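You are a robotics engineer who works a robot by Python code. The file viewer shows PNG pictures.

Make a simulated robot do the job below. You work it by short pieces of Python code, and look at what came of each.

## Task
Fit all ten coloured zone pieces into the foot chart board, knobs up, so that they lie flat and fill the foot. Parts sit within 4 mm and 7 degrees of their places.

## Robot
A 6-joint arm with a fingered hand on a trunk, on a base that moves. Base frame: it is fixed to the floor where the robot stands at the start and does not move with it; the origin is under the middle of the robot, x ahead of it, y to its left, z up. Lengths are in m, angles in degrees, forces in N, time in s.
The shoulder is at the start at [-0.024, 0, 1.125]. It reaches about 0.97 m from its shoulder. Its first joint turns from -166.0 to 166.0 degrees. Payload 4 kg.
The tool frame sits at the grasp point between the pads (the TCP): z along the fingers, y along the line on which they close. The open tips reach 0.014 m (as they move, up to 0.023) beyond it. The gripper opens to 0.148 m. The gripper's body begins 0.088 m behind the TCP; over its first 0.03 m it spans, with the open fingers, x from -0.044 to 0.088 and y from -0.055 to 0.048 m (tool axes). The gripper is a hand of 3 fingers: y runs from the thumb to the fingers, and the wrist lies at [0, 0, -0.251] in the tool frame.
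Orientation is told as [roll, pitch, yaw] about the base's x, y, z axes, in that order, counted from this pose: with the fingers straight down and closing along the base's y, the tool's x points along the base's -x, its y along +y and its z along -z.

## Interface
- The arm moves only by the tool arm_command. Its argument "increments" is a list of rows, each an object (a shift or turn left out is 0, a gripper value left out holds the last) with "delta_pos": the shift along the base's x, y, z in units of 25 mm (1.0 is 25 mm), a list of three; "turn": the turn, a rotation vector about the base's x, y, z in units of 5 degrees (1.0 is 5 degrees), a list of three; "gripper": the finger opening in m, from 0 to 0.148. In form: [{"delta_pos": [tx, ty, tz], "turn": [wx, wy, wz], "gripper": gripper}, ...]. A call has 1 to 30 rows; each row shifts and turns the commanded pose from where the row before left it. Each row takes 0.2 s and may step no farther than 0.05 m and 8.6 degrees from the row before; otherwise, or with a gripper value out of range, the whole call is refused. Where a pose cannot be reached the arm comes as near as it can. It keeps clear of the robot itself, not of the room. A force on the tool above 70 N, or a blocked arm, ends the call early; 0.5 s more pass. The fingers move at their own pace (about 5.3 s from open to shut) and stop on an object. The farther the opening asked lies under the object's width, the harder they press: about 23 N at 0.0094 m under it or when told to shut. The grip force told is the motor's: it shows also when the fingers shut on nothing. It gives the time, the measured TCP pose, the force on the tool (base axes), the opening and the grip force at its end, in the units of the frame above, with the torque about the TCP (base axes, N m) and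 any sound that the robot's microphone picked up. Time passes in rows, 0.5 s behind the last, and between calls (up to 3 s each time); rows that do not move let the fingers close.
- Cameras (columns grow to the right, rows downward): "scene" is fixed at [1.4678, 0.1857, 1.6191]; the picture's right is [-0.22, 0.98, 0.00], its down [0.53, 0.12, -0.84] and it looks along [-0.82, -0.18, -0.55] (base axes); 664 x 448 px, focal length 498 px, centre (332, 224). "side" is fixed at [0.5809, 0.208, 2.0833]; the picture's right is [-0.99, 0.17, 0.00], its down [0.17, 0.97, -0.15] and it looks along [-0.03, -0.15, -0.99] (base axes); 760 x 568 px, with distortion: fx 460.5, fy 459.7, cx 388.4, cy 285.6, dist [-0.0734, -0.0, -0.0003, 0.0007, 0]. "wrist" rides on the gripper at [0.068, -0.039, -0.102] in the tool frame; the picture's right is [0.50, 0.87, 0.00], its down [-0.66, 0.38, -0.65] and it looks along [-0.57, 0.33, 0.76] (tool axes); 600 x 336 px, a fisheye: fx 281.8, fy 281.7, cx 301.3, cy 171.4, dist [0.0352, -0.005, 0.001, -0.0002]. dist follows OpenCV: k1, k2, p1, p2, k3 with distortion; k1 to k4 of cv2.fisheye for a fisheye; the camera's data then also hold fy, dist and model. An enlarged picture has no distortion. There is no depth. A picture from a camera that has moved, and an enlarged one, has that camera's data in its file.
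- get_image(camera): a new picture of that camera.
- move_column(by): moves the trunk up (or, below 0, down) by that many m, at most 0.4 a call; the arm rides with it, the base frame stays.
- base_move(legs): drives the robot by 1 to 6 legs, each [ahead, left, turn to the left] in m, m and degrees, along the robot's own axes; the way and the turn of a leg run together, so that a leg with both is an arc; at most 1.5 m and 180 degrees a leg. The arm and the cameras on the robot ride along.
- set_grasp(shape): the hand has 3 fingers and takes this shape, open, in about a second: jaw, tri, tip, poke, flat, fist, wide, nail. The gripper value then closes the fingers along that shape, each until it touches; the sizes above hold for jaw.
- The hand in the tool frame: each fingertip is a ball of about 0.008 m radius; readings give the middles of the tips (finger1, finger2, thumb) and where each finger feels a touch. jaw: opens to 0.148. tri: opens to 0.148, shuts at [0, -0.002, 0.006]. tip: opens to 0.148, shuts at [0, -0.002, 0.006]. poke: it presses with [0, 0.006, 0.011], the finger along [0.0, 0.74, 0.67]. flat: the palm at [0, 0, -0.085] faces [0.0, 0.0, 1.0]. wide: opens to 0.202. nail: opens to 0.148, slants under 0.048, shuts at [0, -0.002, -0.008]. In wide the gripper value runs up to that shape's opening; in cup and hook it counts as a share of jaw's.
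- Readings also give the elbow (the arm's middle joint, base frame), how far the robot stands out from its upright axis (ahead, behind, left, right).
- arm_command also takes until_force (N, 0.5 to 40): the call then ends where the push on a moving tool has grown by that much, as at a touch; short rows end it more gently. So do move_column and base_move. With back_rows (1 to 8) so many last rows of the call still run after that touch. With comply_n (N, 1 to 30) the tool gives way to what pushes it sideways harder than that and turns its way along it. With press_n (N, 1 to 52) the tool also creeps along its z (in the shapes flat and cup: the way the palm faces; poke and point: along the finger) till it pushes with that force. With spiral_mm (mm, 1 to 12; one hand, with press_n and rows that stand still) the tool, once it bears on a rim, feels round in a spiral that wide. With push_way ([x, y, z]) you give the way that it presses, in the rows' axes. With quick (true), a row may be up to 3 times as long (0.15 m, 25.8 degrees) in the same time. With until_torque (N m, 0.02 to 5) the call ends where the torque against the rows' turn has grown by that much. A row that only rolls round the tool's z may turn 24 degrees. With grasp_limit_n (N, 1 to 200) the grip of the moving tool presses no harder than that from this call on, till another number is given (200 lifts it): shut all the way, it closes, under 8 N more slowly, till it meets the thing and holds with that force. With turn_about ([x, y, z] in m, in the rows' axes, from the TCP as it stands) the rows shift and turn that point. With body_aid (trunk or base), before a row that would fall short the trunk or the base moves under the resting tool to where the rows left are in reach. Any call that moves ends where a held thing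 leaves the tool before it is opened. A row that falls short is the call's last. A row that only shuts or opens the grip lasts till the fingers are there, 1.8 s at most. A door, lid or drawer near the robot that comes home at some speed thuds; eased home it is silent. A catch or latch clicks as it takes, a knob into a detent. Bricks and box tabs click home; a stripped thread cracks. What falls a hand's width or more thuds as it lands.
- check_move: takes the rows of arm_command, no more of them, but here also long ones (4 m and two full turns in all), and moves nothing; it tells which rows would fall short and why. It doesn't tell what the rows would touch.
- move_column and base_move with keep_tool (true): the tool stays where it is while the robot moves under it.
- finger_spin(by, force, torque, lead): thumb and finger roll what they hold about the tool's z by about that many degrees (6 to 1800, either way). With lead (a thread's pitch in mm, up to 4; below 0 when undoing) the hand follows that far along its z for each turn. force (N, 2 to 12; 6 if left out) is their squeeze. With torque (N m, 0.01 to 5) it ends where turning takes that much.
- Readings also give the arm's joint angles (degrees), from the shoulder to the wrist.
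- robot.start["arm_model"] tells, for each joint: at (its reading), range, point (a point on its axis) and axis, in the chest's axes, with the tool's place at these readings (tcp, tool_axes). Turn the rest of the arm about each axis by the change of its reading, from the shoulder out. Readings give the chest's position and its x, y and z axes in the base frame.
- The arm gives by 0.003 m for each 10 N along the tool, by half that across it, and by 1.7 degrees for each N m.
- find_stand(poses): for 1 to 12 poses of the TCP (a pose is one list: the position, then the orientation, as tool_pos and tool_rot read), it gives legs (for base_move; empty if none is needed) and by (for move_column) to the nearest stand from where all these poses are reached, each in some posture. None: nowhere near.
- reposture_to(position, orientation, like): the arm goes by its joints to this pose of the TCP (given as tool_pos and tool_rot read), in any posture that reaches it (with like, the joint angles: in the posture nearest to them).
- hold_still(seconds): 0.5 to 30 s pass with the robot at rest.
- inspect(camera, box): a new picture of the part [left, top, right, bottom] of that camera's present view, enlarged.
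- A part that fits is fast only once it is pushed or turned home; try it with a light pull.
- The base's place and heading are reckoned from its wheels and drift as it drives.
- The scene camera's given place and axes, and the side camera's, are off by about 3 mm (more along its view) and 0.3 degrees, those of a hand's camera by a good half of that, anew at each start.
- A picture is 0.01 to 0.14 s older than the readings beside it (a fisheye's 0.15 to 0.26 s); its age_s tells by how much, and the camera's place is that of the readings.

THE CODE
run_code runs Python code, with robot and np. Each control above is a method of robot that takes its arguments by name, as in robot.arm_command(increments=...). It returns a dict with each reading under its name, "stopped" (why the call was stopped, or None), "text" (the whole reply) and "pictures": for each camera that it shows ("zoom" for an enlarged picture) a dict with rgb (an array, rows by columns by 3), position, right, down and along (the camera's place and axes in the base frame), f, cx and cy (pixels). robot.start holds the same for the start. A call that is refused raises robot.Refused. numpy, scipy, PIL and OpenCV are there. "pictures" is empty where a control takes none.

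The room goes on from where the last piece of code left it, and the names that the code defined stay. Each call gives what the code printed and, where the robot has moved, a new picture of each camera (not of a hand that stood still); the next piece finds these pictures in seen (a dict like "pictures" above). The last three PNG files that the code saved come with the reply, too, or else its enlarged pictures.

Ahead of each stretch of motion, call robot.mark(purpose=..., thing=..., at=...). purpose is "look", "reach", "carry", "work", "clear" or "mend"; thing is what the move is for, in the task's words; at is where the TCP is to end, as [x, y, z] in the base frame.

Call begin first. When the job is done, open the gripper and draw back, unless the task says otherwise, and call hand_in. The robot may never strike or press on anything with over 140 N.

Request:
begin()

```text
The code runs in /workdir/runs/start0.
t: 0.0
tool_pos: [0.2979, -0.174, 1.1537]
tool_rot: [0.0, -0.1, 0.0]
wrist_force: [0.1, -0.3, 0.3]
moment: [0.0, -0.01, -0.04]
gripper_width: 0.1478
grasp_force: 0.0
shape: jaw
fingertips: [[0.0716, 0.0402, 0.0056], [-0.0704, 0.0409, 0.0056], [-0.0003, -0.0823, 0.0059]]
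joint angles: [31.6, -7.4, 0.0, 113.2, 4.3, 67.7, -123.0]
elbow: [0.0156, 0.006, 1.5002]
trunk travel left (down, up): [-0.275, 0.042]
robot x, y, heading: [-0.0002, 0.002, 0.1]
stands out: [0.381, 0.278, 0.349, 0.265]
chest position: [-0.0527, -0.0007, 1.1284]
chest axes: [[0.9912, 0.0, -0.1325], [0.0, 1.0, 0.0], [0.1325, 0.0, 0.9912]]
at 0 s; pictures: scene, wrist, side
```

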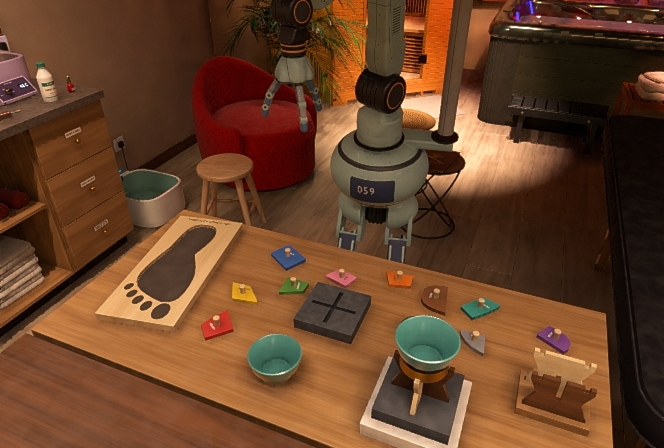

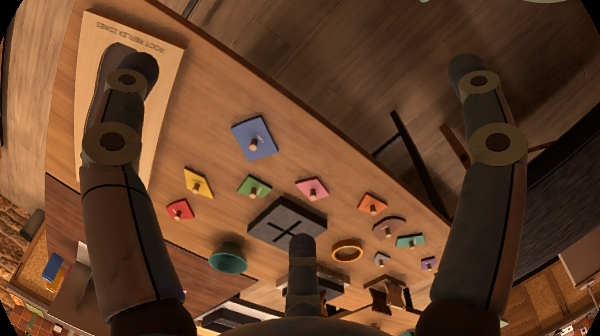

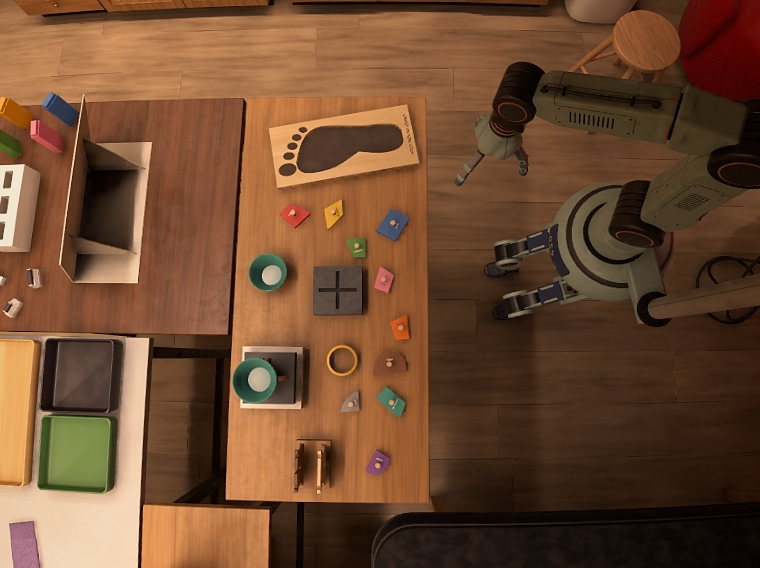

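```python
print(robot.start.keys())
print(robot.start['text'])
print(robot.start['arm_model'])
for k,v in robot.start['pictures'].items():
    print(k,{a:b for a,b in v.items() if a!='rgb'})
r=robot.inspect(camera='side',box=[260,90,430,200])
print(r['text'])
print({a:b for a,b in r['pictures']['zoom'].items() if a!='rgb'}, r['pictures']['zoom']['rgb'].shape)
```

```text
dict_keys(['stopped', 'text', 't', 'tool_pos', 'tool_rot', 'wrist_force', 'moment', 'gripper_width', 'grasp_force', 'shape', 'fingertips', 'joint angles', 'elbow', 'trunk travel left (down, up)', 'robot x, y, heading', 'stands out', 'chest position', 'chest axes', 'pictures', 'arm_model'])
t: 0.0
tool_pos: [0.2979, -0.174, 1.1537]
tool_rot: [0.0, -0.1, 0.0]
wrist_force: [0.1, -0.3, 0.3]
moment: [0.0, -0.01, -0.04]
gripper_width: 0.1478
grasp_force: 0.0
shape: jaw
fingertips: [[0.0716, 0.0402, 0.0056], [-0.0704, 0.0409, 0.0056], [-0.0003, -0.0823, 0.0059]]
joint angles: [31.6, -7.4, 0.0, 113.2, 4.3, 67.7, -123.0]
elbow: [0.0156, 0.006, 1.5002]
trunk travel left (down, up): [-0.275, 0.042]
robot x, y, heading: [-0.0002, 0.002, 0.1]
stands out: [0.381, 0.278, 0.349, 0.265]
chest position: [-0.0527, -0.0007, 1.1284]
chest axes: [[0.9912, 0.0, -0.1325], [0.0, 1.0, 0.0], [0.1325, 0.0, 0.9912]]
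{'at': [31.56, -7.41, 0.0, 113.22, 4.29, 67.74, -122.96], 'range': [[-164.0, 164.0], [-84.0, 118.0], [0.0, 0.0], [2.0, 147.0], [-164.0, 164.0], [-115.0, 115.0], [-172.0, 172.0]], 'point': [[0.03, 0.0, -0.1675], [0.03, 0.0, 0.0], [0.0177, 0.0076, 0.1114], [0.021, 0.0055, 0.3762], [0.1205, -0.0556, 0.3826], [0.3132, -0.1739, 0.3186], [0.3225, -0.174, 0.2492]], 'axis': [[0.0, 0.0, -1.0], [0.5234, 0.8521, 0.0], [0.0, 0.0, 0.0], [0.5234, 0.8521, 0.0], [0.8198, -0.5036, -0.2725], [0.5393, 0.839, 0.072], [0.1326, -0.0002, -0.9912]], 'slides': [False, False, False, False, False, False, False], 'tcp': [0.3464, -0.174, 0.0701], 'tool_axes': [[-0.9912, 0.0, -0.1326], [0.0001, 1.0, -0.0002], [0.1326, -0.0002, -0.9912]]}
scene {'position': array([1.4678, 0.1857, 1.6191]), 'right': array([-0.2166,  0.9763,  0.    ]), 'down': array([ 0.5345,  0.1186, -0.8368]), 'along': array([-0.8169, -0.1812, -0.5475]), 'f': 497.8, 'cx': 332.0, 'cy': 224.0, 'age_s': 0.055}
wrist {'position': array([ 0.2322, -0.214 ,  1.2542]), 'right': array([-5.011e-01,  8.654e-01, -3.000e-04]), 'down': array([0.6542, 0.3789, 0.6545]), 'along': array([ 0.5666,  0.3277, -0.7561]), 'f': 281.8, 'cx': 301.3, 'cy': 171.4, 'fy': 281.7, 'dist': array([ 0.0352, -0.005 ,  0.001 , -0.0002]), 'model': 'fisheye', 'age_s': 0.215}
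side {'position': array([0.5809, 0.208 , 2.0833]), 'right': array([-0.9857,  0.1684,  0.    ]), 'down': array([ 0.1664,  0.974 , -0.1536]), 'along': array([-0.0259, -0.1514, -0.9881]), 'f': 460.5, 'cx': 388.4, 'cy': 285.6, 'fy': 459.7, 'dist': array([-0.0734, -0.    , -0.0003,  0.0007,  0.    ]), 'model': 'radial', 'age_s': 0.071}
4.39 times; it has an f, cx and cy of its own
{'position': array([0.5809, 0.208 , 2.0833]), 'right': array([-0.9857,  0.1684,  0.    ]), 'down': array([ 0.1664,  0.974 , -0.1536]), 'along': array([-0.0259, -0.1514, -0.9881]), 'f': 2020.1, 'cx': 575.1, 'cy': 911.2, 'age_s': 0.071} (568, 760, 3)
at 0 s; pictures: 002_zoom.png
```

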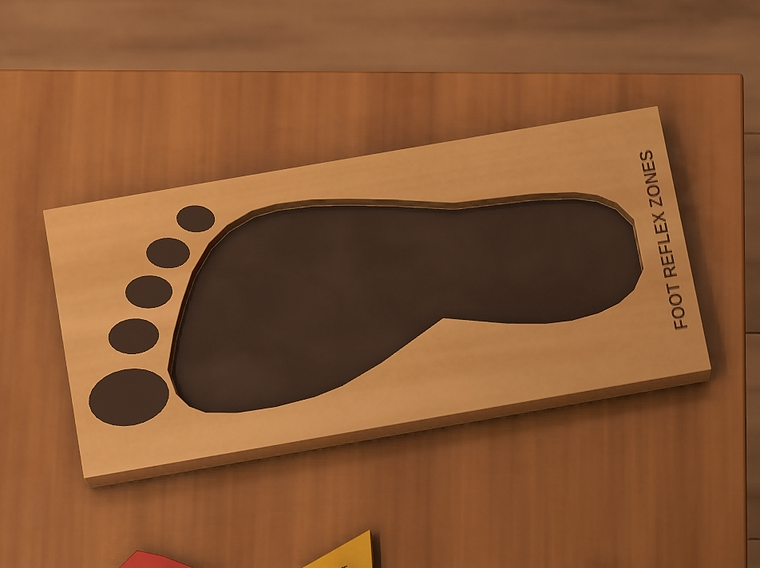

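```python
import cv2, pickle
from PIL import Image
Z={}
def zoom(cam,box,name):
    r=robot.inspect(camera=cam,box=box)
    Z[name]=r['pictures']['zoom']
    print(name,r['text'],Z[name]['f'],Z[name]['rgb'].shape)
    return Z[name]
zoom('side',[270,180,396,274],'sA')
zoom('side',[330,195,456,289],'sB')
zoom('side',[330,255,456,349],'sC')
```

```text
sA 5.97 times; it has an f, cx and cy of its own 2751.2 (568, 760, 3)
sB 6.00 times; it has an f, cx and cy of its own 2765.1 (568, 760, 3)
sC 6.01 times; it has an f, cx and cy of its own 2769.1 (568, 760, 3)
at 0 s; pictures: 003_zoom.png, 004_zoom.png, 005_zoom.png
```

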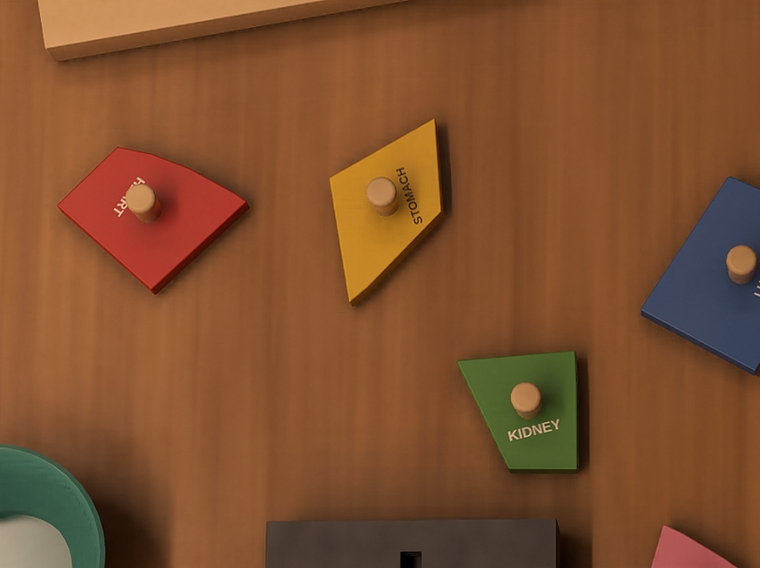

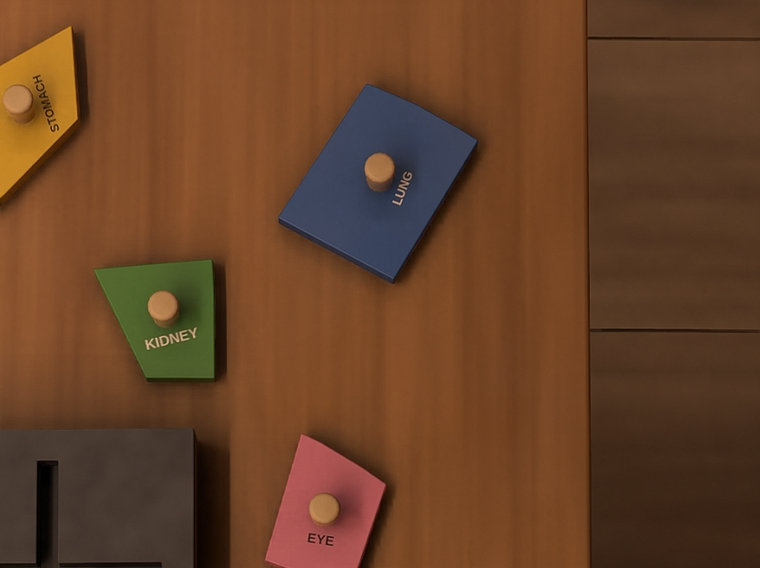

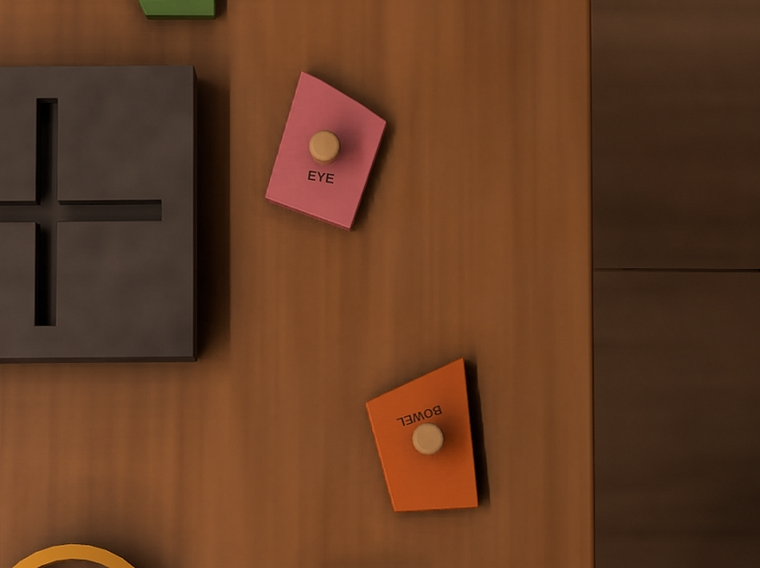

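```python
zoom('side',[310,335,436,429],'sD')
zoom('side',[310,410,436,504],'sE')
zoom('side',[285,100,411,194],'sF')
```

```text
sD 5.94 times; it has an f, cx and cy of its own 2737.0 (568, 760, 3)
sE 5.81 times; it has an f, cx and cy of its own 2673.3 (568, 760, 3)
sF 5.86 times; it has an f, cx and cy of its own 2698.5 (568, 760, 3)
at 0 s; pictures: 006_zoom.png, 007_zoom.png, 008_zoom.png
```

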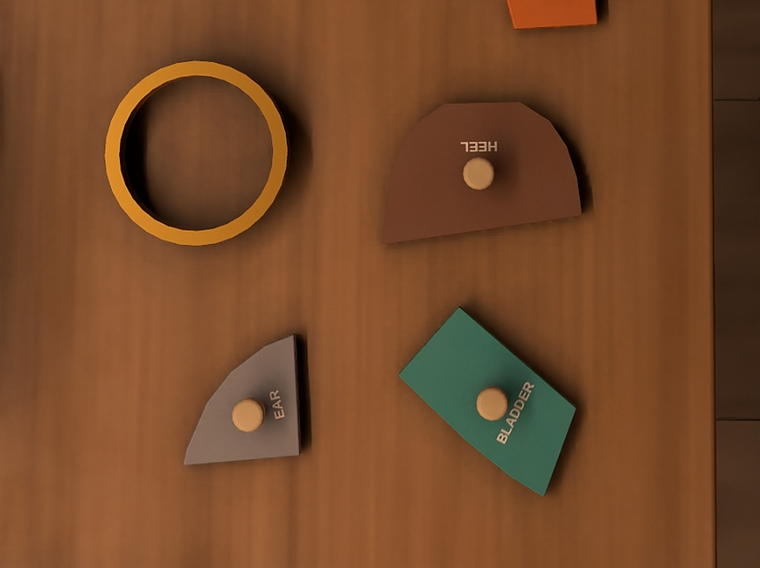

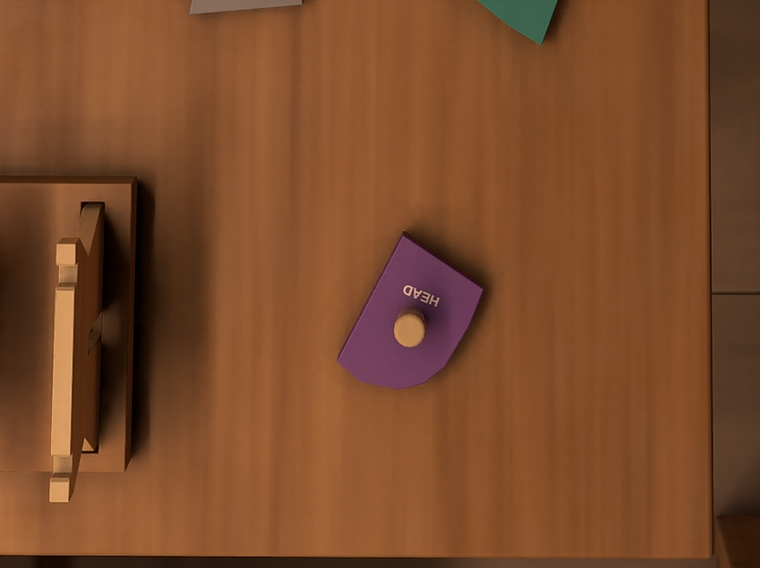

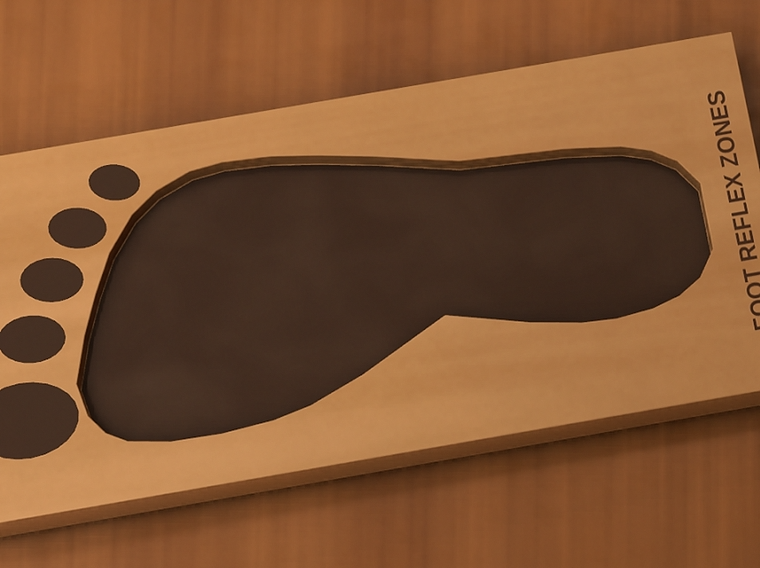

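```python
zoom('scene',[195,270,305,344],'cA')
zoom('scene',[260,232,370,306],'cB')
zoom('scene',[85,205,265,335],'cF')
```

```text
cA 6.04 times; it has an f, cx and cy of its own 3005.1 (448, 664, 3)
cB 6.04 times; it has an f, cx and cy of its own 3005.1 (448, 664, 3)
cF 3.45 times; it has an f, cx and cy of its own 1715.6 (448, 664, 3)
at 0 s; pictures: 009_zoom.png, 010_zoom.png, 011_zoom.png
```

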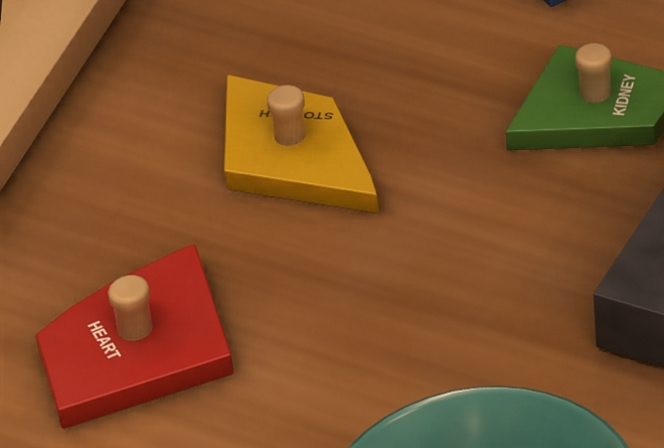

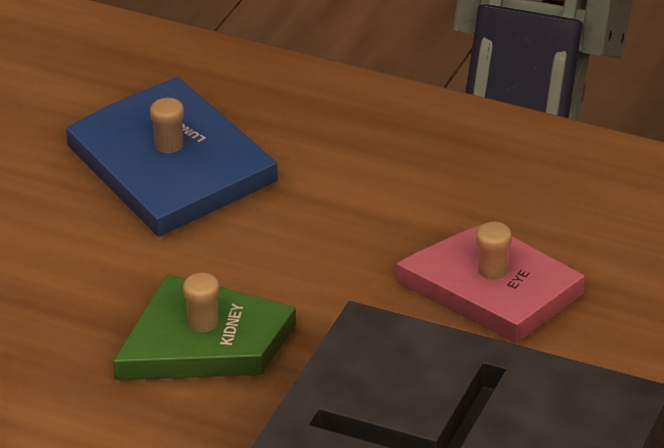

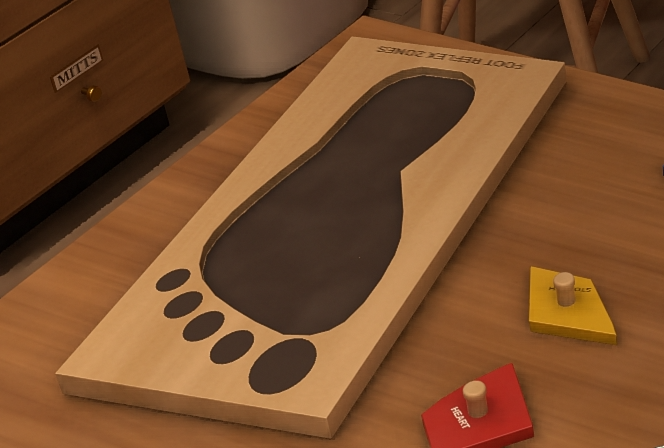

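```python
def ray(c,uv):
    uv=np.atleast_2d(np.array(uv,float))
    if c.get('model')=='fisheye':
        K=np.array([[c['f'],0,c['cx']],[0,c['fy'],c['cy']],[0,0,1]])
        n=cv2.fisheye.undistortPoints(uv.reshape(-1,1,2),K,np.array(c['dist'])).reshape(-1,2)
    elif c.get('model')=='radial':
        K=np.array([[c['f'],0,c['cx']],[0,c['fy'],c['cy']],[0,0,1]])
        n=cv2.undistortPoints(uv.reshape(-1,1,2),K,np.array(c['dist'])).reshape(-1,2)
    else:
        n=(uv-[c['cx'],c['cy']])/c['f']
    d=n[:,:1]*c['right']+n[:,1:]*c['down']+c['along']
    return d/np.linalg.norm(d,axis=1,keepdims=True)
def onz(c,uv,z):
    d=ray(c,uv); p=np.array(c['position'])
    return p+d*((z-p[2])/d[:,2:3])
def proj(c,P):
    P=np.atleast_2d(P)-c['position']
    X=np.stack([P@c['right'],P@c['down'],P@c['along']],1)
    if c.get('model')=='fisheye':
        K=np.array([[c['f'],0,c['cx']],[0,c['fy'],c['cy']],[0,0,1]])
        return cv2.fisheye.projectPoints(X.reshape(-1,1,3),np.zeros(3),np.zeros(3),K,np.array(c['dist']))[0].reshape(-1,2)
    if c.get('model')=='radial':
        K=np.array([[c['f'],0,c['cx']],[0,c['fy'],c['cy']],[0,0,1]])
        return cv2.projectPoints(X.reshape(-1,1,3),np.zeros(3),np.zeros(3),K,np.array(c['dist']))[0].reshape(-1,2)
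    return X[:,:2]/X[:,2:]*c['f']+[c['cx'],c['cy']]
def tri(obs):
    A=np.zeros((3,3));b=np.zeros(3)
    for c,uv in obs:
        d=ray(c,uv)[0];M=np.eye(3)-np.outer(d,d);A+=M;b+=M@c['position']
    P=np.linalg.solve(A,b)
    e=[np.linalg.norm(np.cross(P-c['position'],ray(c,uv)[0])) for c,uv in obs]
    return P,e
np.set_printoptions(precision=4,suppress=True,linewidth=160)
for n,o in {'red knob':[('sA',(140,197)),('cA',(129,289))],
 'yel knob':[('sA',(381,191)),('cA',(286,96))],
 'grn knob':[('sA',(526,396)),('cA',(593,54))],
 'blue knob':[('sB',(379,166)),('cB',(167,108))],
 'pink knob':[('sB',(324,508)),('cB',(494,233))],
 'red c1':[('sA',(58,206)),('cA',(60,412))],
 'red c2':[('sA',(154,289)),('cA',(232,356))],
 'red c3':[('sA',(247,202)),('cA',(195,244))],
 'yel c1':[('sA',(435,119)),('cA',(227,75))],
 'yel c2':[('sA',(330,178)),('cA',(226,171))],
 'yel c3':[('sA',(350,302)),('cA',(376,193))],
 'grn c1':[('sA',(458,361)),('cA',(506,132))],
 'blue c':[('sB',(279,217)),('cB',(159,218))],
 'board c':[('sF',(731,32)),('cF',(351,37))],
 'board notch':[('sF',(445,315)),('cF',(401,171))],
 'board c2':[('sA',(47,48)),('cF',(328,418))],
 'board c2 bottom':[('sA',(58,61)),('cF',(331,438))],
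 }.items():
    print(n,*tri([(Z[a],b) for a,b in o]))
```

```text
red knob [ 0.7717 -0.2183  0.8821] [np.float64(0.0008169029374103002), np.float64(0.0008169029374103216)]
yel knob [ 0.6635 -0.2021  0.8831] [np.float64(0.001010076443939307), np.float64(0.0010100764439393145)]
grn knob [ 0.6139 -0.0969  0.8823] [np.float64(0.001308882266962028), np.float64(0.0013088822669620446)]
blue knob [ 0.5083 -0.1427  0.8831] [np.float64(0.0019170314321679295), np.float64(0.0019170314321679263)]
pink knob [0.5586 0.0062 0.8818] [np.float64(0.0017270564459168883), np.float64(0.0017270564459168504)]
red c1 [ 0.8128 -0.228   0.8614] [np.float64(0.0005090088808993484), np.float64(0.0005090088808994081)]
red c2 [ 0.7747 -0.1814  0.8608] [np.float64(0.000805607705120149), np.float64(0.0008056077051201945)]
red c3 [ 0.7266 -0.2146  0.8628] [np.float64(0.0006487474048801092), np.float64(0.0006487474048799057)]
yel c1 [ 0.6352 -0.2392  0.8633] [np.float64(0.0007018036331552947), np.float64(0.0007018036331551829)]
yel c2 [ 0.6871 -0.219   0.863 ] [np.float64(0.0010932620479446608), np.float64(0.0010932620479446118)]
yel c3 [ 0.6869 -0.1595  0.8633] [np.float64(0.0006910780938177664), np.float64(0.0006910780938177047)]
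grn c1 [ 0.6425 -0.1237  0.8622] [np.float64(0.0010723152625381253), np.float64(0.0010723152625382482)]
blue c [ 0.556  -0.1326  0.8637] [np.float64(0.0018014730450070337), np.float64(0.0018014730450070955)]
board c [ 0.4083 -0.485   0.8754] [np.float64(0.001086635518229424), np.float64(0.0010866355182293378)]
board notch [ 0.5674 -0.3654  0.8749] [np.float64(0.0010947460347900955), np.float64(0.001094746034790265)]
board c2 [ 0.8056 -0.2995  0.8728] [np.float64(0.0006955846675565878), np.float64(0.0006955846675566485)]
board c2 bottom [ 0.8049 -0.3006  0.8548] [np.float64(4.998072650627346e-05), np.float64(4.998072650620669e-05)]
at 0 s; pictures: none, as the robot has not moved
```

```python
S0=robot.start['pictures']['side']; C0=robot.start['pictures']['scene']
kn_px={'red':('sA',(140,197)),'yellow':('sA',(381,191)),'green':('sA',(526,396)),'blue':('sB',(379,166)),'pink':('sB',(324,508)),
'orange':('sC',(427,438)),'brown':('sD',(478,173)),'grey':('sD',(247,415)),'teal':('sD',(492,404)),'purple':('sE',(409,331))}
K0={n:onz(Z[a],b,0.8825)[0] for n,(a,b) in kn_px.items()}
import io,contextlib
for n,p in K0.items():
    q=p.copy();q[2]=0.865
    with contextlib.redirect_stdout(io.StringIO()):
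        u,v=proj(S0,q)[0]; zoom('side',[int(u-60),int(v-45),int(u+60),int(v+45)],'s_'+n)
        u,v=proj(C0,q)[0]; zoom('scene',[int(u-52),int(v-35),int(u+52),int(v+35)],'c_'+n)
    print(n,p,Z['s_'+n]['f'],Z['c_'+n]['f'])
def rect(c,ctr,z,half=(0.06,0.06),res=0.0002):
    # top view, image right = +x, image up = +y
    nx=int(round(2*half[0]/res));ny=int(round(2*half[1]/res))
    xs=ctr[0]-half[0]+res*np.arange(nx); ys=ctr[1]+half[1]-res*np.arange(ny)
    X,Y=np.meshgrid(xs,ys)
    uv=proj(c,np.stack([X.ravel(),Y.ravel(),np.full(X.size,z)],1)).astype(np.float32)
    return cv2.remap(c['rgb'],uv[:,0].reshape(ny,nx),uv[:,1].reshape(ny,nx),cv2.INTER_CUBIC)
names=list(K0)
ims=[rect(Z['s_'+n],K0[n],0.8625,res=0.00025) for n in names]
Image.fromarray(np.vstack([np.hstack(ims[0:2]),np.hstack(ims[2:4])])).save('r1.png')
Image.fromarray(np.vstack([np.hstack(ims[4:6]),np.hstack(ims[6:8])])).save('r2.png')
Image.fromarray(np.hstack(ims[8:10])).save('r3.png')
```

```text
red [ 0.7718 -0.219   0.8825] 2853.8 3178.5
yellow [ 0.6638 -0.2034  0.8825] 2868.0 3178.5
green [ 0.614  -0.0982  0.8825] 2885.2 3178.5
blue [ 0.5084 -0.1449  0.8825] 2885.2 3178.5
pink [0.5587 0.0046 0.8825] 2896.8 3178.5
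orange [0.5362 0.1387 0.8825] 2888.1 3178.5
brown [0.5817 0.226  0.8825] 2876.5 3178.5
grey [0.6961 0.3098 0.8825] 2839.6 3178.5
teal [0.5922 0.3229 0.8825] 2853.8 3178.5
purple [0.6532 0.4719 0.8825] 2784.6 3178.5
at 0 s; pictures: r1.png, r2.png, r3.png
```

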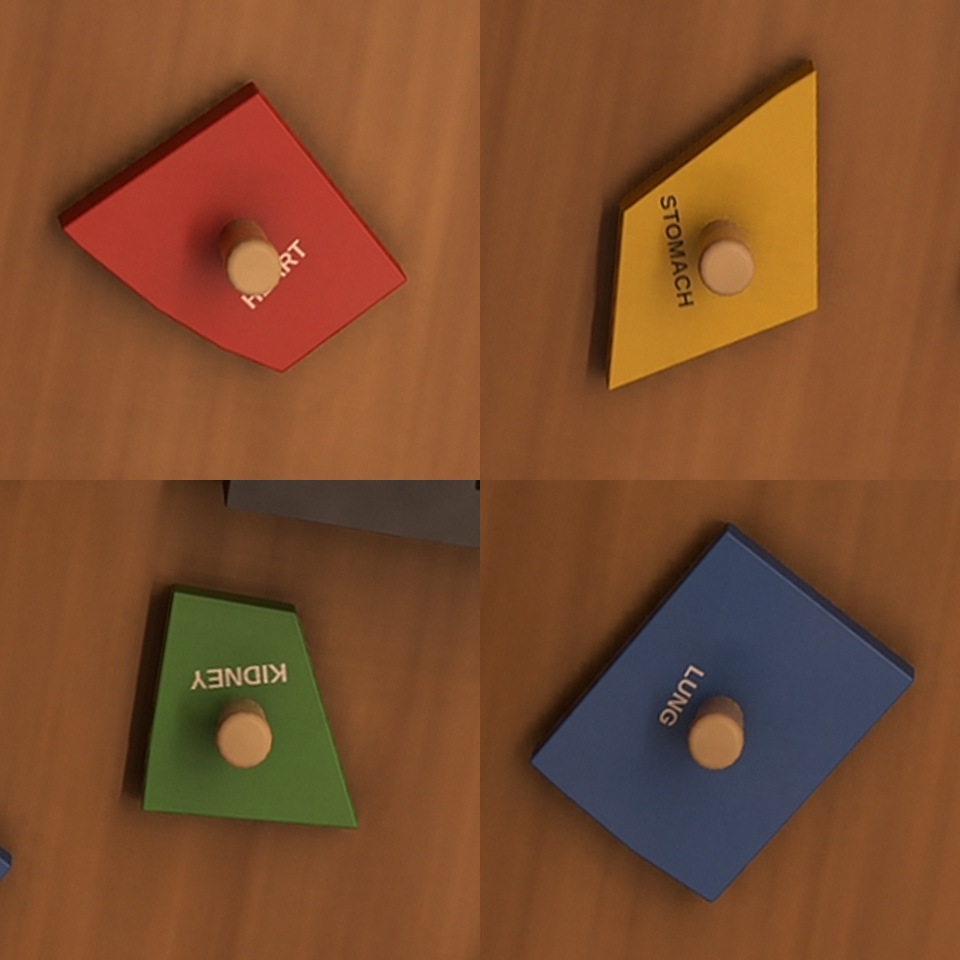

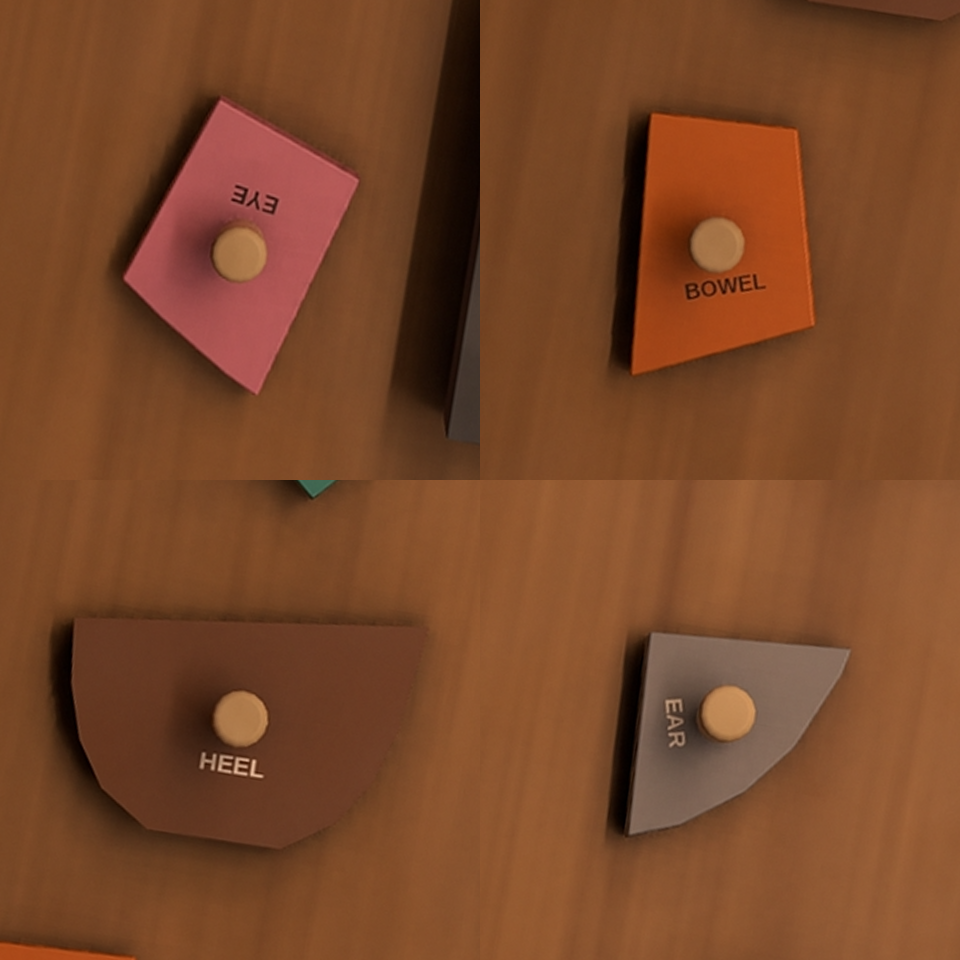

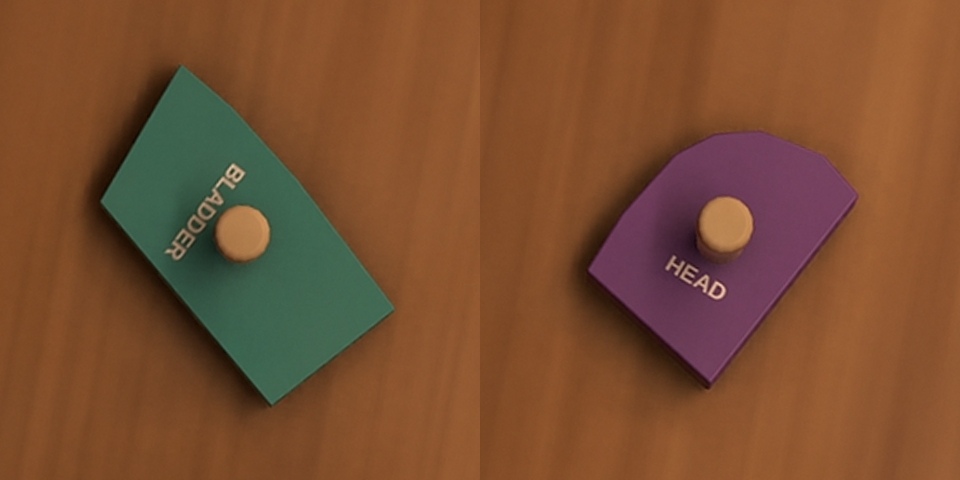

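```python
zoom('side',[290,105,410,195],'s_board')
zoom('side',[262,110,382,200],'s_boardL')
zoom('side',[310,95,430,185],'s_boardR')
zoom('scene',[120,250,224,320],'c_boardL')
zoom('scene',[145,210,249,280],'c_boardR')
im=rect(Z['s_board'],(0.59,-0.39),0.874,half=(0.17,0.10),res=0.00025)
Image.fromarray(im).save('b1.png')
Image.fromarray(np.hstack([Z['c_boardL']['rgb'],Z['c_boardR']['rgb']])).save('b2.png')
```

```text
s_board 6.13 times; it has an f, cx and cy of its own 2822.9 (568, 760, 3)
s_boardL 6.12 times; it has an f, cx and cy of its own 2817.3 (568, 760, 3)
s_boardR 6.13 times; it has an f, cx and cy of its own 2822.9 (568, 760, 3)
c_boardL 6.39 times; it has an f, cx and cy of its own 3178.5 (448, 664, 3)
c_boardR 6.39 times; it has an f, cx and cy of its own 3178.5 (448, 664, 3)
at 0 s; pictures: b1.png, b2.png
```

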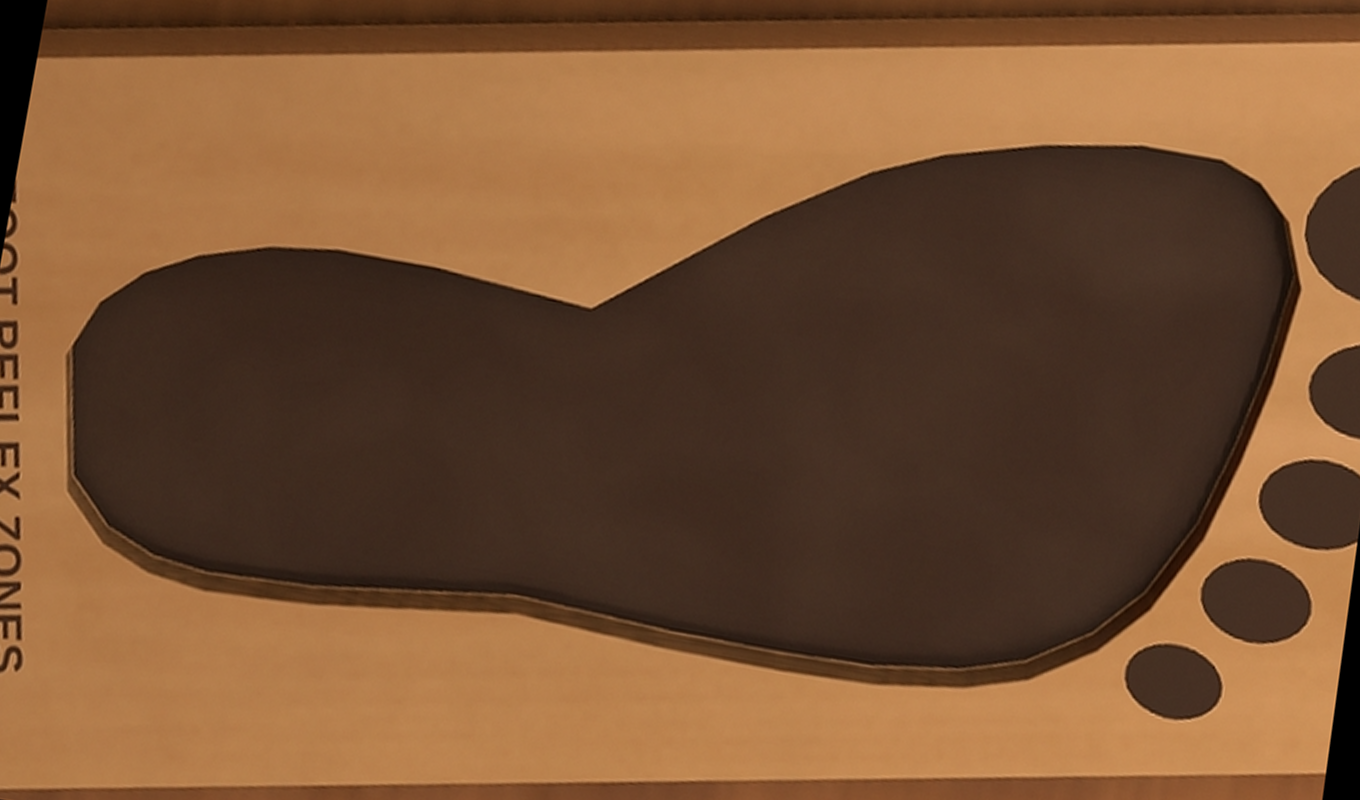

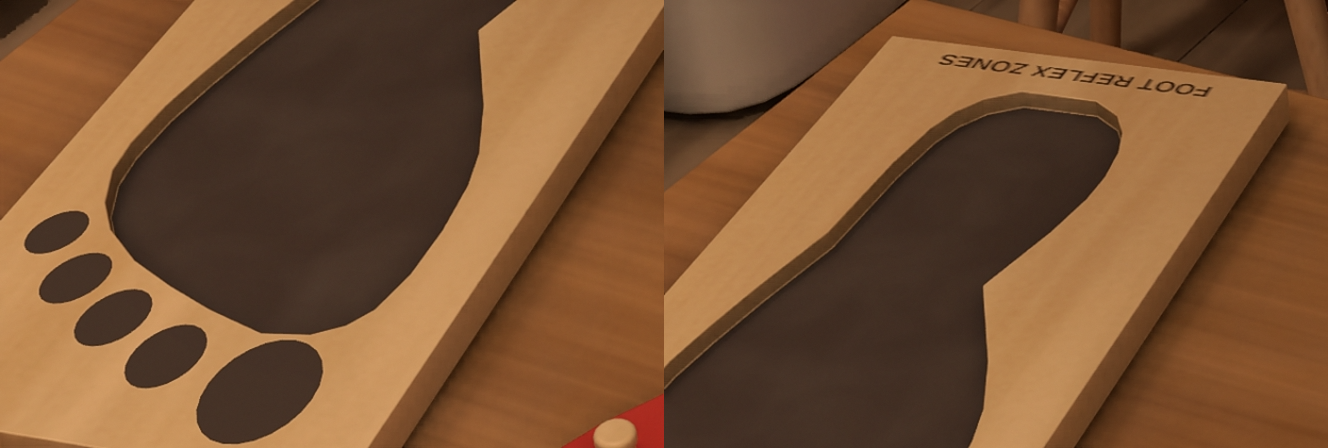

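```python
from scipy import ndimage as ndi
res=0.00025
man={'red':([(64,228),(256,92),(406,279),(283,372),(220,346),(155,306)],(0,0),46.5),
'yellow':([(815,70),(817,308),(609,389),(624,211)],(480,0),-80.5),
'green':([(175,592),(297,613),(357,827),(143,809)],(0,480),184),
'blue':([(727,531),(913,679),(711,902),(640,858),(532,764)],(480,480),-120),
'pink':([(220,100),(358,181),(257,394),(185,338),(124,278)],(0,0),168.5),
'orange':([(651,113),(798,130),(815,324),(632,375)],(480,0),7),
'brown':([(75,618),(429,627),(407,708),(382,771),(352,813),(318,836),(281,849),(147,828),(101,786),(80,739),(72,683)],(0,480),-7.5),
'grey':([(651,632),(851,649),(797,745),(748,790),(683,823),(630,834)],(480,480),-85),
'teal':([(182,66),(232,110),(301,184),(394,309),(272,404),(102,202)],(0,0),-127),
'purple':([(589,268),(622,213),(675,155),(712,135),(762,131),(823,153),(857,194),(708,382)],(480,0),-27.5)}
PW={}
for n,(v,o,a) in man.items():
    v=np.array(v,float)-o
    PW[n]=np.stack([K0[n][0]+(v[:,0]-240)*res,K0[n][1]-(v[:,1]-240)*res],1)
bv=np.array([(66,355),(100,303),(144,273),(198,256),(272,247),(338,250),(438,268),(592,309),(766,216),(870,174),(944,156),(1040,146),(1142,146),(1223,161),(1260,183),(1288,220),(1300,290),(1275,378),(1240,462),(1203,541),(1152,609),(1098,650),(1031,679),(966,687),(873,684),(772,669),(650,642),(516,614),(316,604),(205,590),(151,573),(103,544),(68,490)],float)
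BW=np.stack([0.59-0.17+bv[:,0]*res,-0.39+0.10-bv[:,1]*res],1)
def area(p): return 0.5*abs(np.dot(p[:,0],np.roll(p[:,1],-1))-np.dot(p[:,1],np.roll(p[:,0],-1)))
def cent(p):
    x,y=p[:,0],p[:,1];x1,y1=np.roll(x,-1),np.roll(y,-1);c=x*y1-x1*y
    return np.array([((x+x1)*c).sum(),((y+y1)*c).sum()])/(3*c.sum())
print(area(BW),sum(area(p) for p in PW.values()))
for n in names: print(n,(cent(PW[n])-K0[n][:2])*1000)
def R2(a): a=np.radians(a);return np.array([[np.cos(a),-np.sin(a)],[np.sin(a),np.cos(a)]])
tiles=[]
for n,im in zip(names,ims):
    M=cv2.getRotationMatrix2D((240,240),-89.3-man[n][2],1)
    tiles.append(cv2.resize(cv2.warpAffine(im,M,(480,480)),(240,240),interpolation=cv2.INTER_AREA))
b=rect(Z['s_board'],(0.59,-0.39),0.874,half=(0.3,0.10),res=0.0005)
Image.fromarray(np.vstack([np.hstack(tiles[:5]),np.hstack(tiles[5:]),b])).save('t.png')
```

```text
0.02979515625000051 0.028045718749999837
red [ 0.5677 -0.1966]
yellow [ 0.4619 -0.7563]
green [ 0.6874 -0.019 ]
blue [0.0369 0.1101]
pink [ 0.0449 -0.4337]
orange [ 0.0258 -0.0032]
brown [ 0.2521 -0.1573]
grey [0.1905 0.1702]
teal [ 0.4805 -0.1645]
purple [0.0911 0.2334]
at 0 s; pictures: t.png
```

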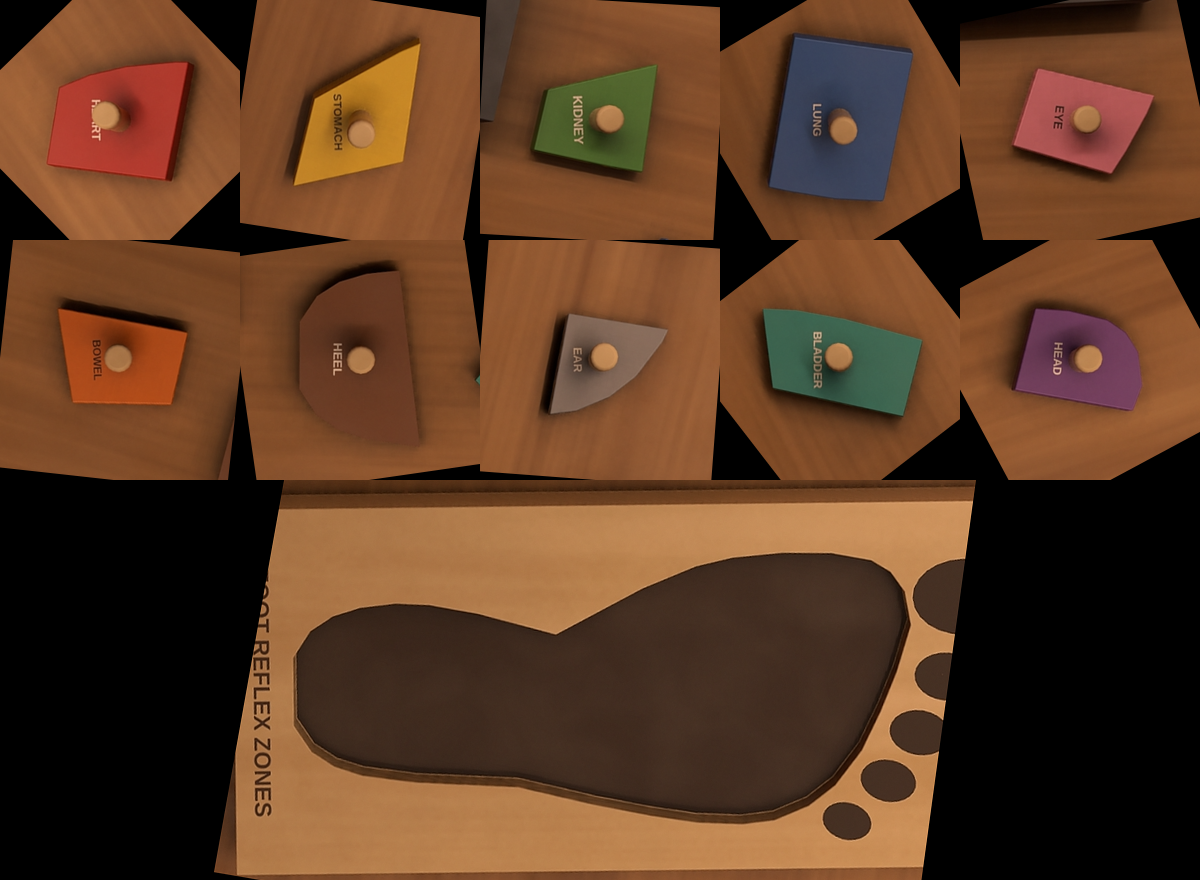

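```python
from scipy.optimize import least_squares
def ccw(p):
    s=np.dot(p[:,0],np.roll(p[:,1],-1))-np.dot(p[:,1],np.roll(p[:,0],-1))
    return p if s>0 else p[::-1].copy()
for n in names: PW[n]=ccw(PW[n])
BW=ccw(BW)
def sdist(P,poly):
    # signed distance, + outside
    a=poly;b=np.roll(poly,-1,0);d=b-a
    t=np.clip(((P[:,None]-a)*d).sum(2)/(d*d).sum(1),0,1)
    D=np.linalg.norm(P[:,None]-(a+t[...,None]*d),axis=2).min(1)
    x,y=P[:,0:1],P[:,1:2]
    with np.errstate(divide='ignore',invalid='ignore'):
        ins=(((a[:,1]>y)!=(b[:,1]>y))&(x<(b[:,0]-a[:,0])*(y-a[:,1])/(b[:,1]-a[:,1])+a[:,0])).sum(1)%2==1
    return np.where(ins,-D,D)
def samp(poly,step=0.004,m=0.003):
    out=[]
    for a,b in zip(poly,np.roll(poly,-1,0)):
        L=np.linalg.norm(b-a);k=max(1,int((L-2*m)/step)+1)
        ts=np.linspace(m,L-m,k)/L if k>1 else np.array([.5])
        out.append(a+ts[:,None]*(b-a))
    return np.vstack(out)
PL={n:PW[n]-cent(PW[n]) for n in names}
def pix(u,v): return [0.29+u*0.0005,-0.29-(v-480)*0.0005]
init={'brown':pix(355,690),'teal':pix(468,657),'orange':pix(468,737),'yellow':pix(610,655),'green':pix(586,754),'red':pix(735,615),'blue':pix(705,740),'purple':pix(845,600),'pink':pix(830,690),'grey':pix(797,765)}
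def place(n,q): return PL[n]@R2(q[2]).T+q[:2]
def solve_layout(x0):
    SL={n:samp(PL[n]) for n in names}
    def f(x,ret=False):
        Q={n:np.array([x[3*i]/1000,x[3*i+1]/1000,x[3*i+2]]) for i,n in enumerate(names)}
        polys={n:place(n,Q[n]) for n in names};r=[]
        for n in names:
            P=SL[n]@R2(Q[n][2]).T+Q[n][:2]
            dw=-sdist(P,BW)*1000
            dp=np.min([sdist(P,polys[m]) for m in names if m!=n],0)*1000
            r.append(np.where(dw<dp,dw-x[-1],dp-x[-2]))
        return (Q,r) if ret else np.concatenate(r)
    s=least_squares(f,x0,loss='soft_l1',f_scale=0.5)
    Q,r=f(s.x,True)
    print('gap pieces, wall',s.x[-2:])
    for n,e in zip(names,r): print(n,Q[n],'rms %.2f min %.2f max %.2f'%(e.std(),e.min(),e.max()))
    return Q,s.x
x0=np.concatenate([[init[n][0]*1000,init[n][1]*1000,(-89.3-man[n][2]+180)%360-180] for n in names]+[[1.5,1.5]])
Q,xl=solve_layout(x0)
col={'red':(220,40,40),'yellow':(240,200,30),'green':(60,180,60),'blue':(60,100,240),'pink':(250,130,170),'orange':(250,120,20),'brown':(160,100,60),'grey':(170,170,170),'teal':(30,190,170),'purple':(170,70,220)}
im=rect(Z['s_board'],(0.59,-0.39),0.874,half=(0.17,0.10),res=0.00025).copy()
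for n in names:
    p=place(n,Q[n]);uv=np.stack([(p[:,0]-0.42)/res,(-0.29-p[:,1])/res],1)
    cv2.fillPoly(im,[np.round(uv*16).astype(np.int32)],col[n],cv2.LINE_AA,4)
Image.fromarray(im).save('lay.png')
```

```text
gap pieces, wall [1.7952 0.6516]
red [   0.6532   -0.3563 -135.3169] rms 0.17 min -0.46 max 0.54
yellow [ 0.5916 -0.3794 -8.4172] rms 0.17 min -0.49 max 0.28
green [ 0.584  -0.4282 86.7811] rms 0.12 min -0.19 max 0.40
blue [ 0.6406 -0.421  31.8102] rms 0.09 min -0.39 max 0.32
pink [  0.7057  -0.3925 109.2614] rms 0.14 min -0.23 max 0.56
orange [  0.5243  -0.4199 -97.5112] rms 0.10 min -0.37 max 0.30
brown [  0.4676  -0.3976 -80.4699] rms 0.18 min -0.83 max 0.16
grey [ 0.6895 -0.4338 -4.4849] rms 0.20 min -0.36 max 0.80
teal [ 0.5267 -0.3776 38.144 ] rms 0.13 min -0.30 max 0.28
purple [  0.713   -0.3514 -57.4753] rms 0.20 min -0.66 max 0.34
at 0 s; pictures: lay.png
```

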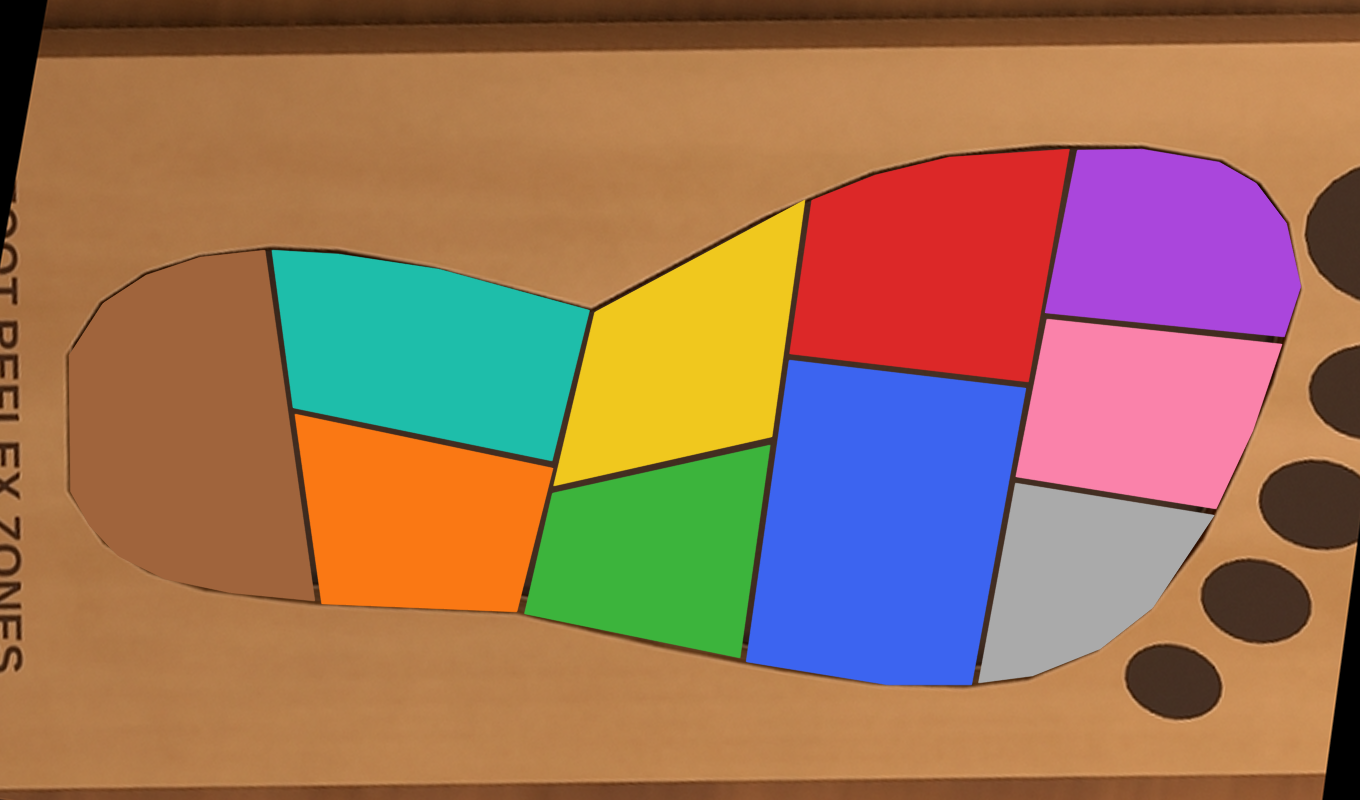

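```python
print('table corners',onz(S0,[(426,97),(429,502),(245,97),(226,499)],0.853))
print('table corners scene',onz(C0,[(183,210),(606,313)],0.853))
zoom('side',[440,140,760,380],'s_robot')
zoom('scene',[230,0,560,280],'c_robot')
zoom('wrist',[60,0,460,300],'w0')
for nm,a,b in [('bowl on stand',(255,380),(428,338)),('bowl',(268,272),(275,354)),('cross',(337,289),(333,308)),('rack',(320,464),(565,358)),('knee',(549,237),(347,232))]:
    print(nm,tri([(S0,a),(C0,b)]))
poses=[[*K0[n][:2],0.88,0,0,0] for n in ['purple','grey','red','blue','orange']]+[[*Q[n][:2],0.89,0,0,0] for n in ['purple','grey','pink','brown']]+[[*K0['purple'][:2],0.96,0,0,0],[*Q['grey'][:2],0.96,0,0,0]]
r=robot.find_stand(poses=poses);print(r['text'])
```

```text
table corners [[ 0.346  -0.5138  0.853 ]
 [ 0.541   0.591   0.853 ]
 [ 0.8712 -0.6082  0.853 ]
 [ 1.0574  0.5006  0.853 ]]
table corners scene [[ 0.3462 -0.5114  0.853 ]
 [ 0.5441  0.6004  0.853 ]]
s_robot 2.21 times; it has an f, cx and cy of its own 1018.0 (568, 760, 3)
c_robot 1.60 times; it has an f, cx and cy of its own 796.5 (448, 664, 3)
w0 1.05 times; it has an f, cx and cy of its own 294.6 (600, 600, 3)
bowl on stand (array([0.8863, 0.2111, 1.0353]), [np.float64(0.0016642529791501069), np.float64(0.0016642529791501817)])
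bowl (array([ 0.8554, -0.0612,  0.9003]), [np.float64(0.0009797847456803443), np.float64(0.000979784745680352)])
cross (array([0.6849, 0.0118, 0.8779]), [np.float64(0.0024353814212222206), np.float64(0.0024353814212221742)])
rack (array([0.7882, 0.4442, 0.9403]), [np.float64(0.01117146013727457), np.float64(0.011171460137274464)])
knee (array([-0.0162, -0.0894,  0.5978]), [np.float64(0.0022064035749733025), np.float64(0.0022064035749733016)])
legs: [[0.3, 0.0, 0.0], [0.0, 0.0, -30.0]]
by: 0.0
at 0 s; pictures: scene, wrist, side, 037_zoom.png, 038_zoom.png, 039_zoom.png
```

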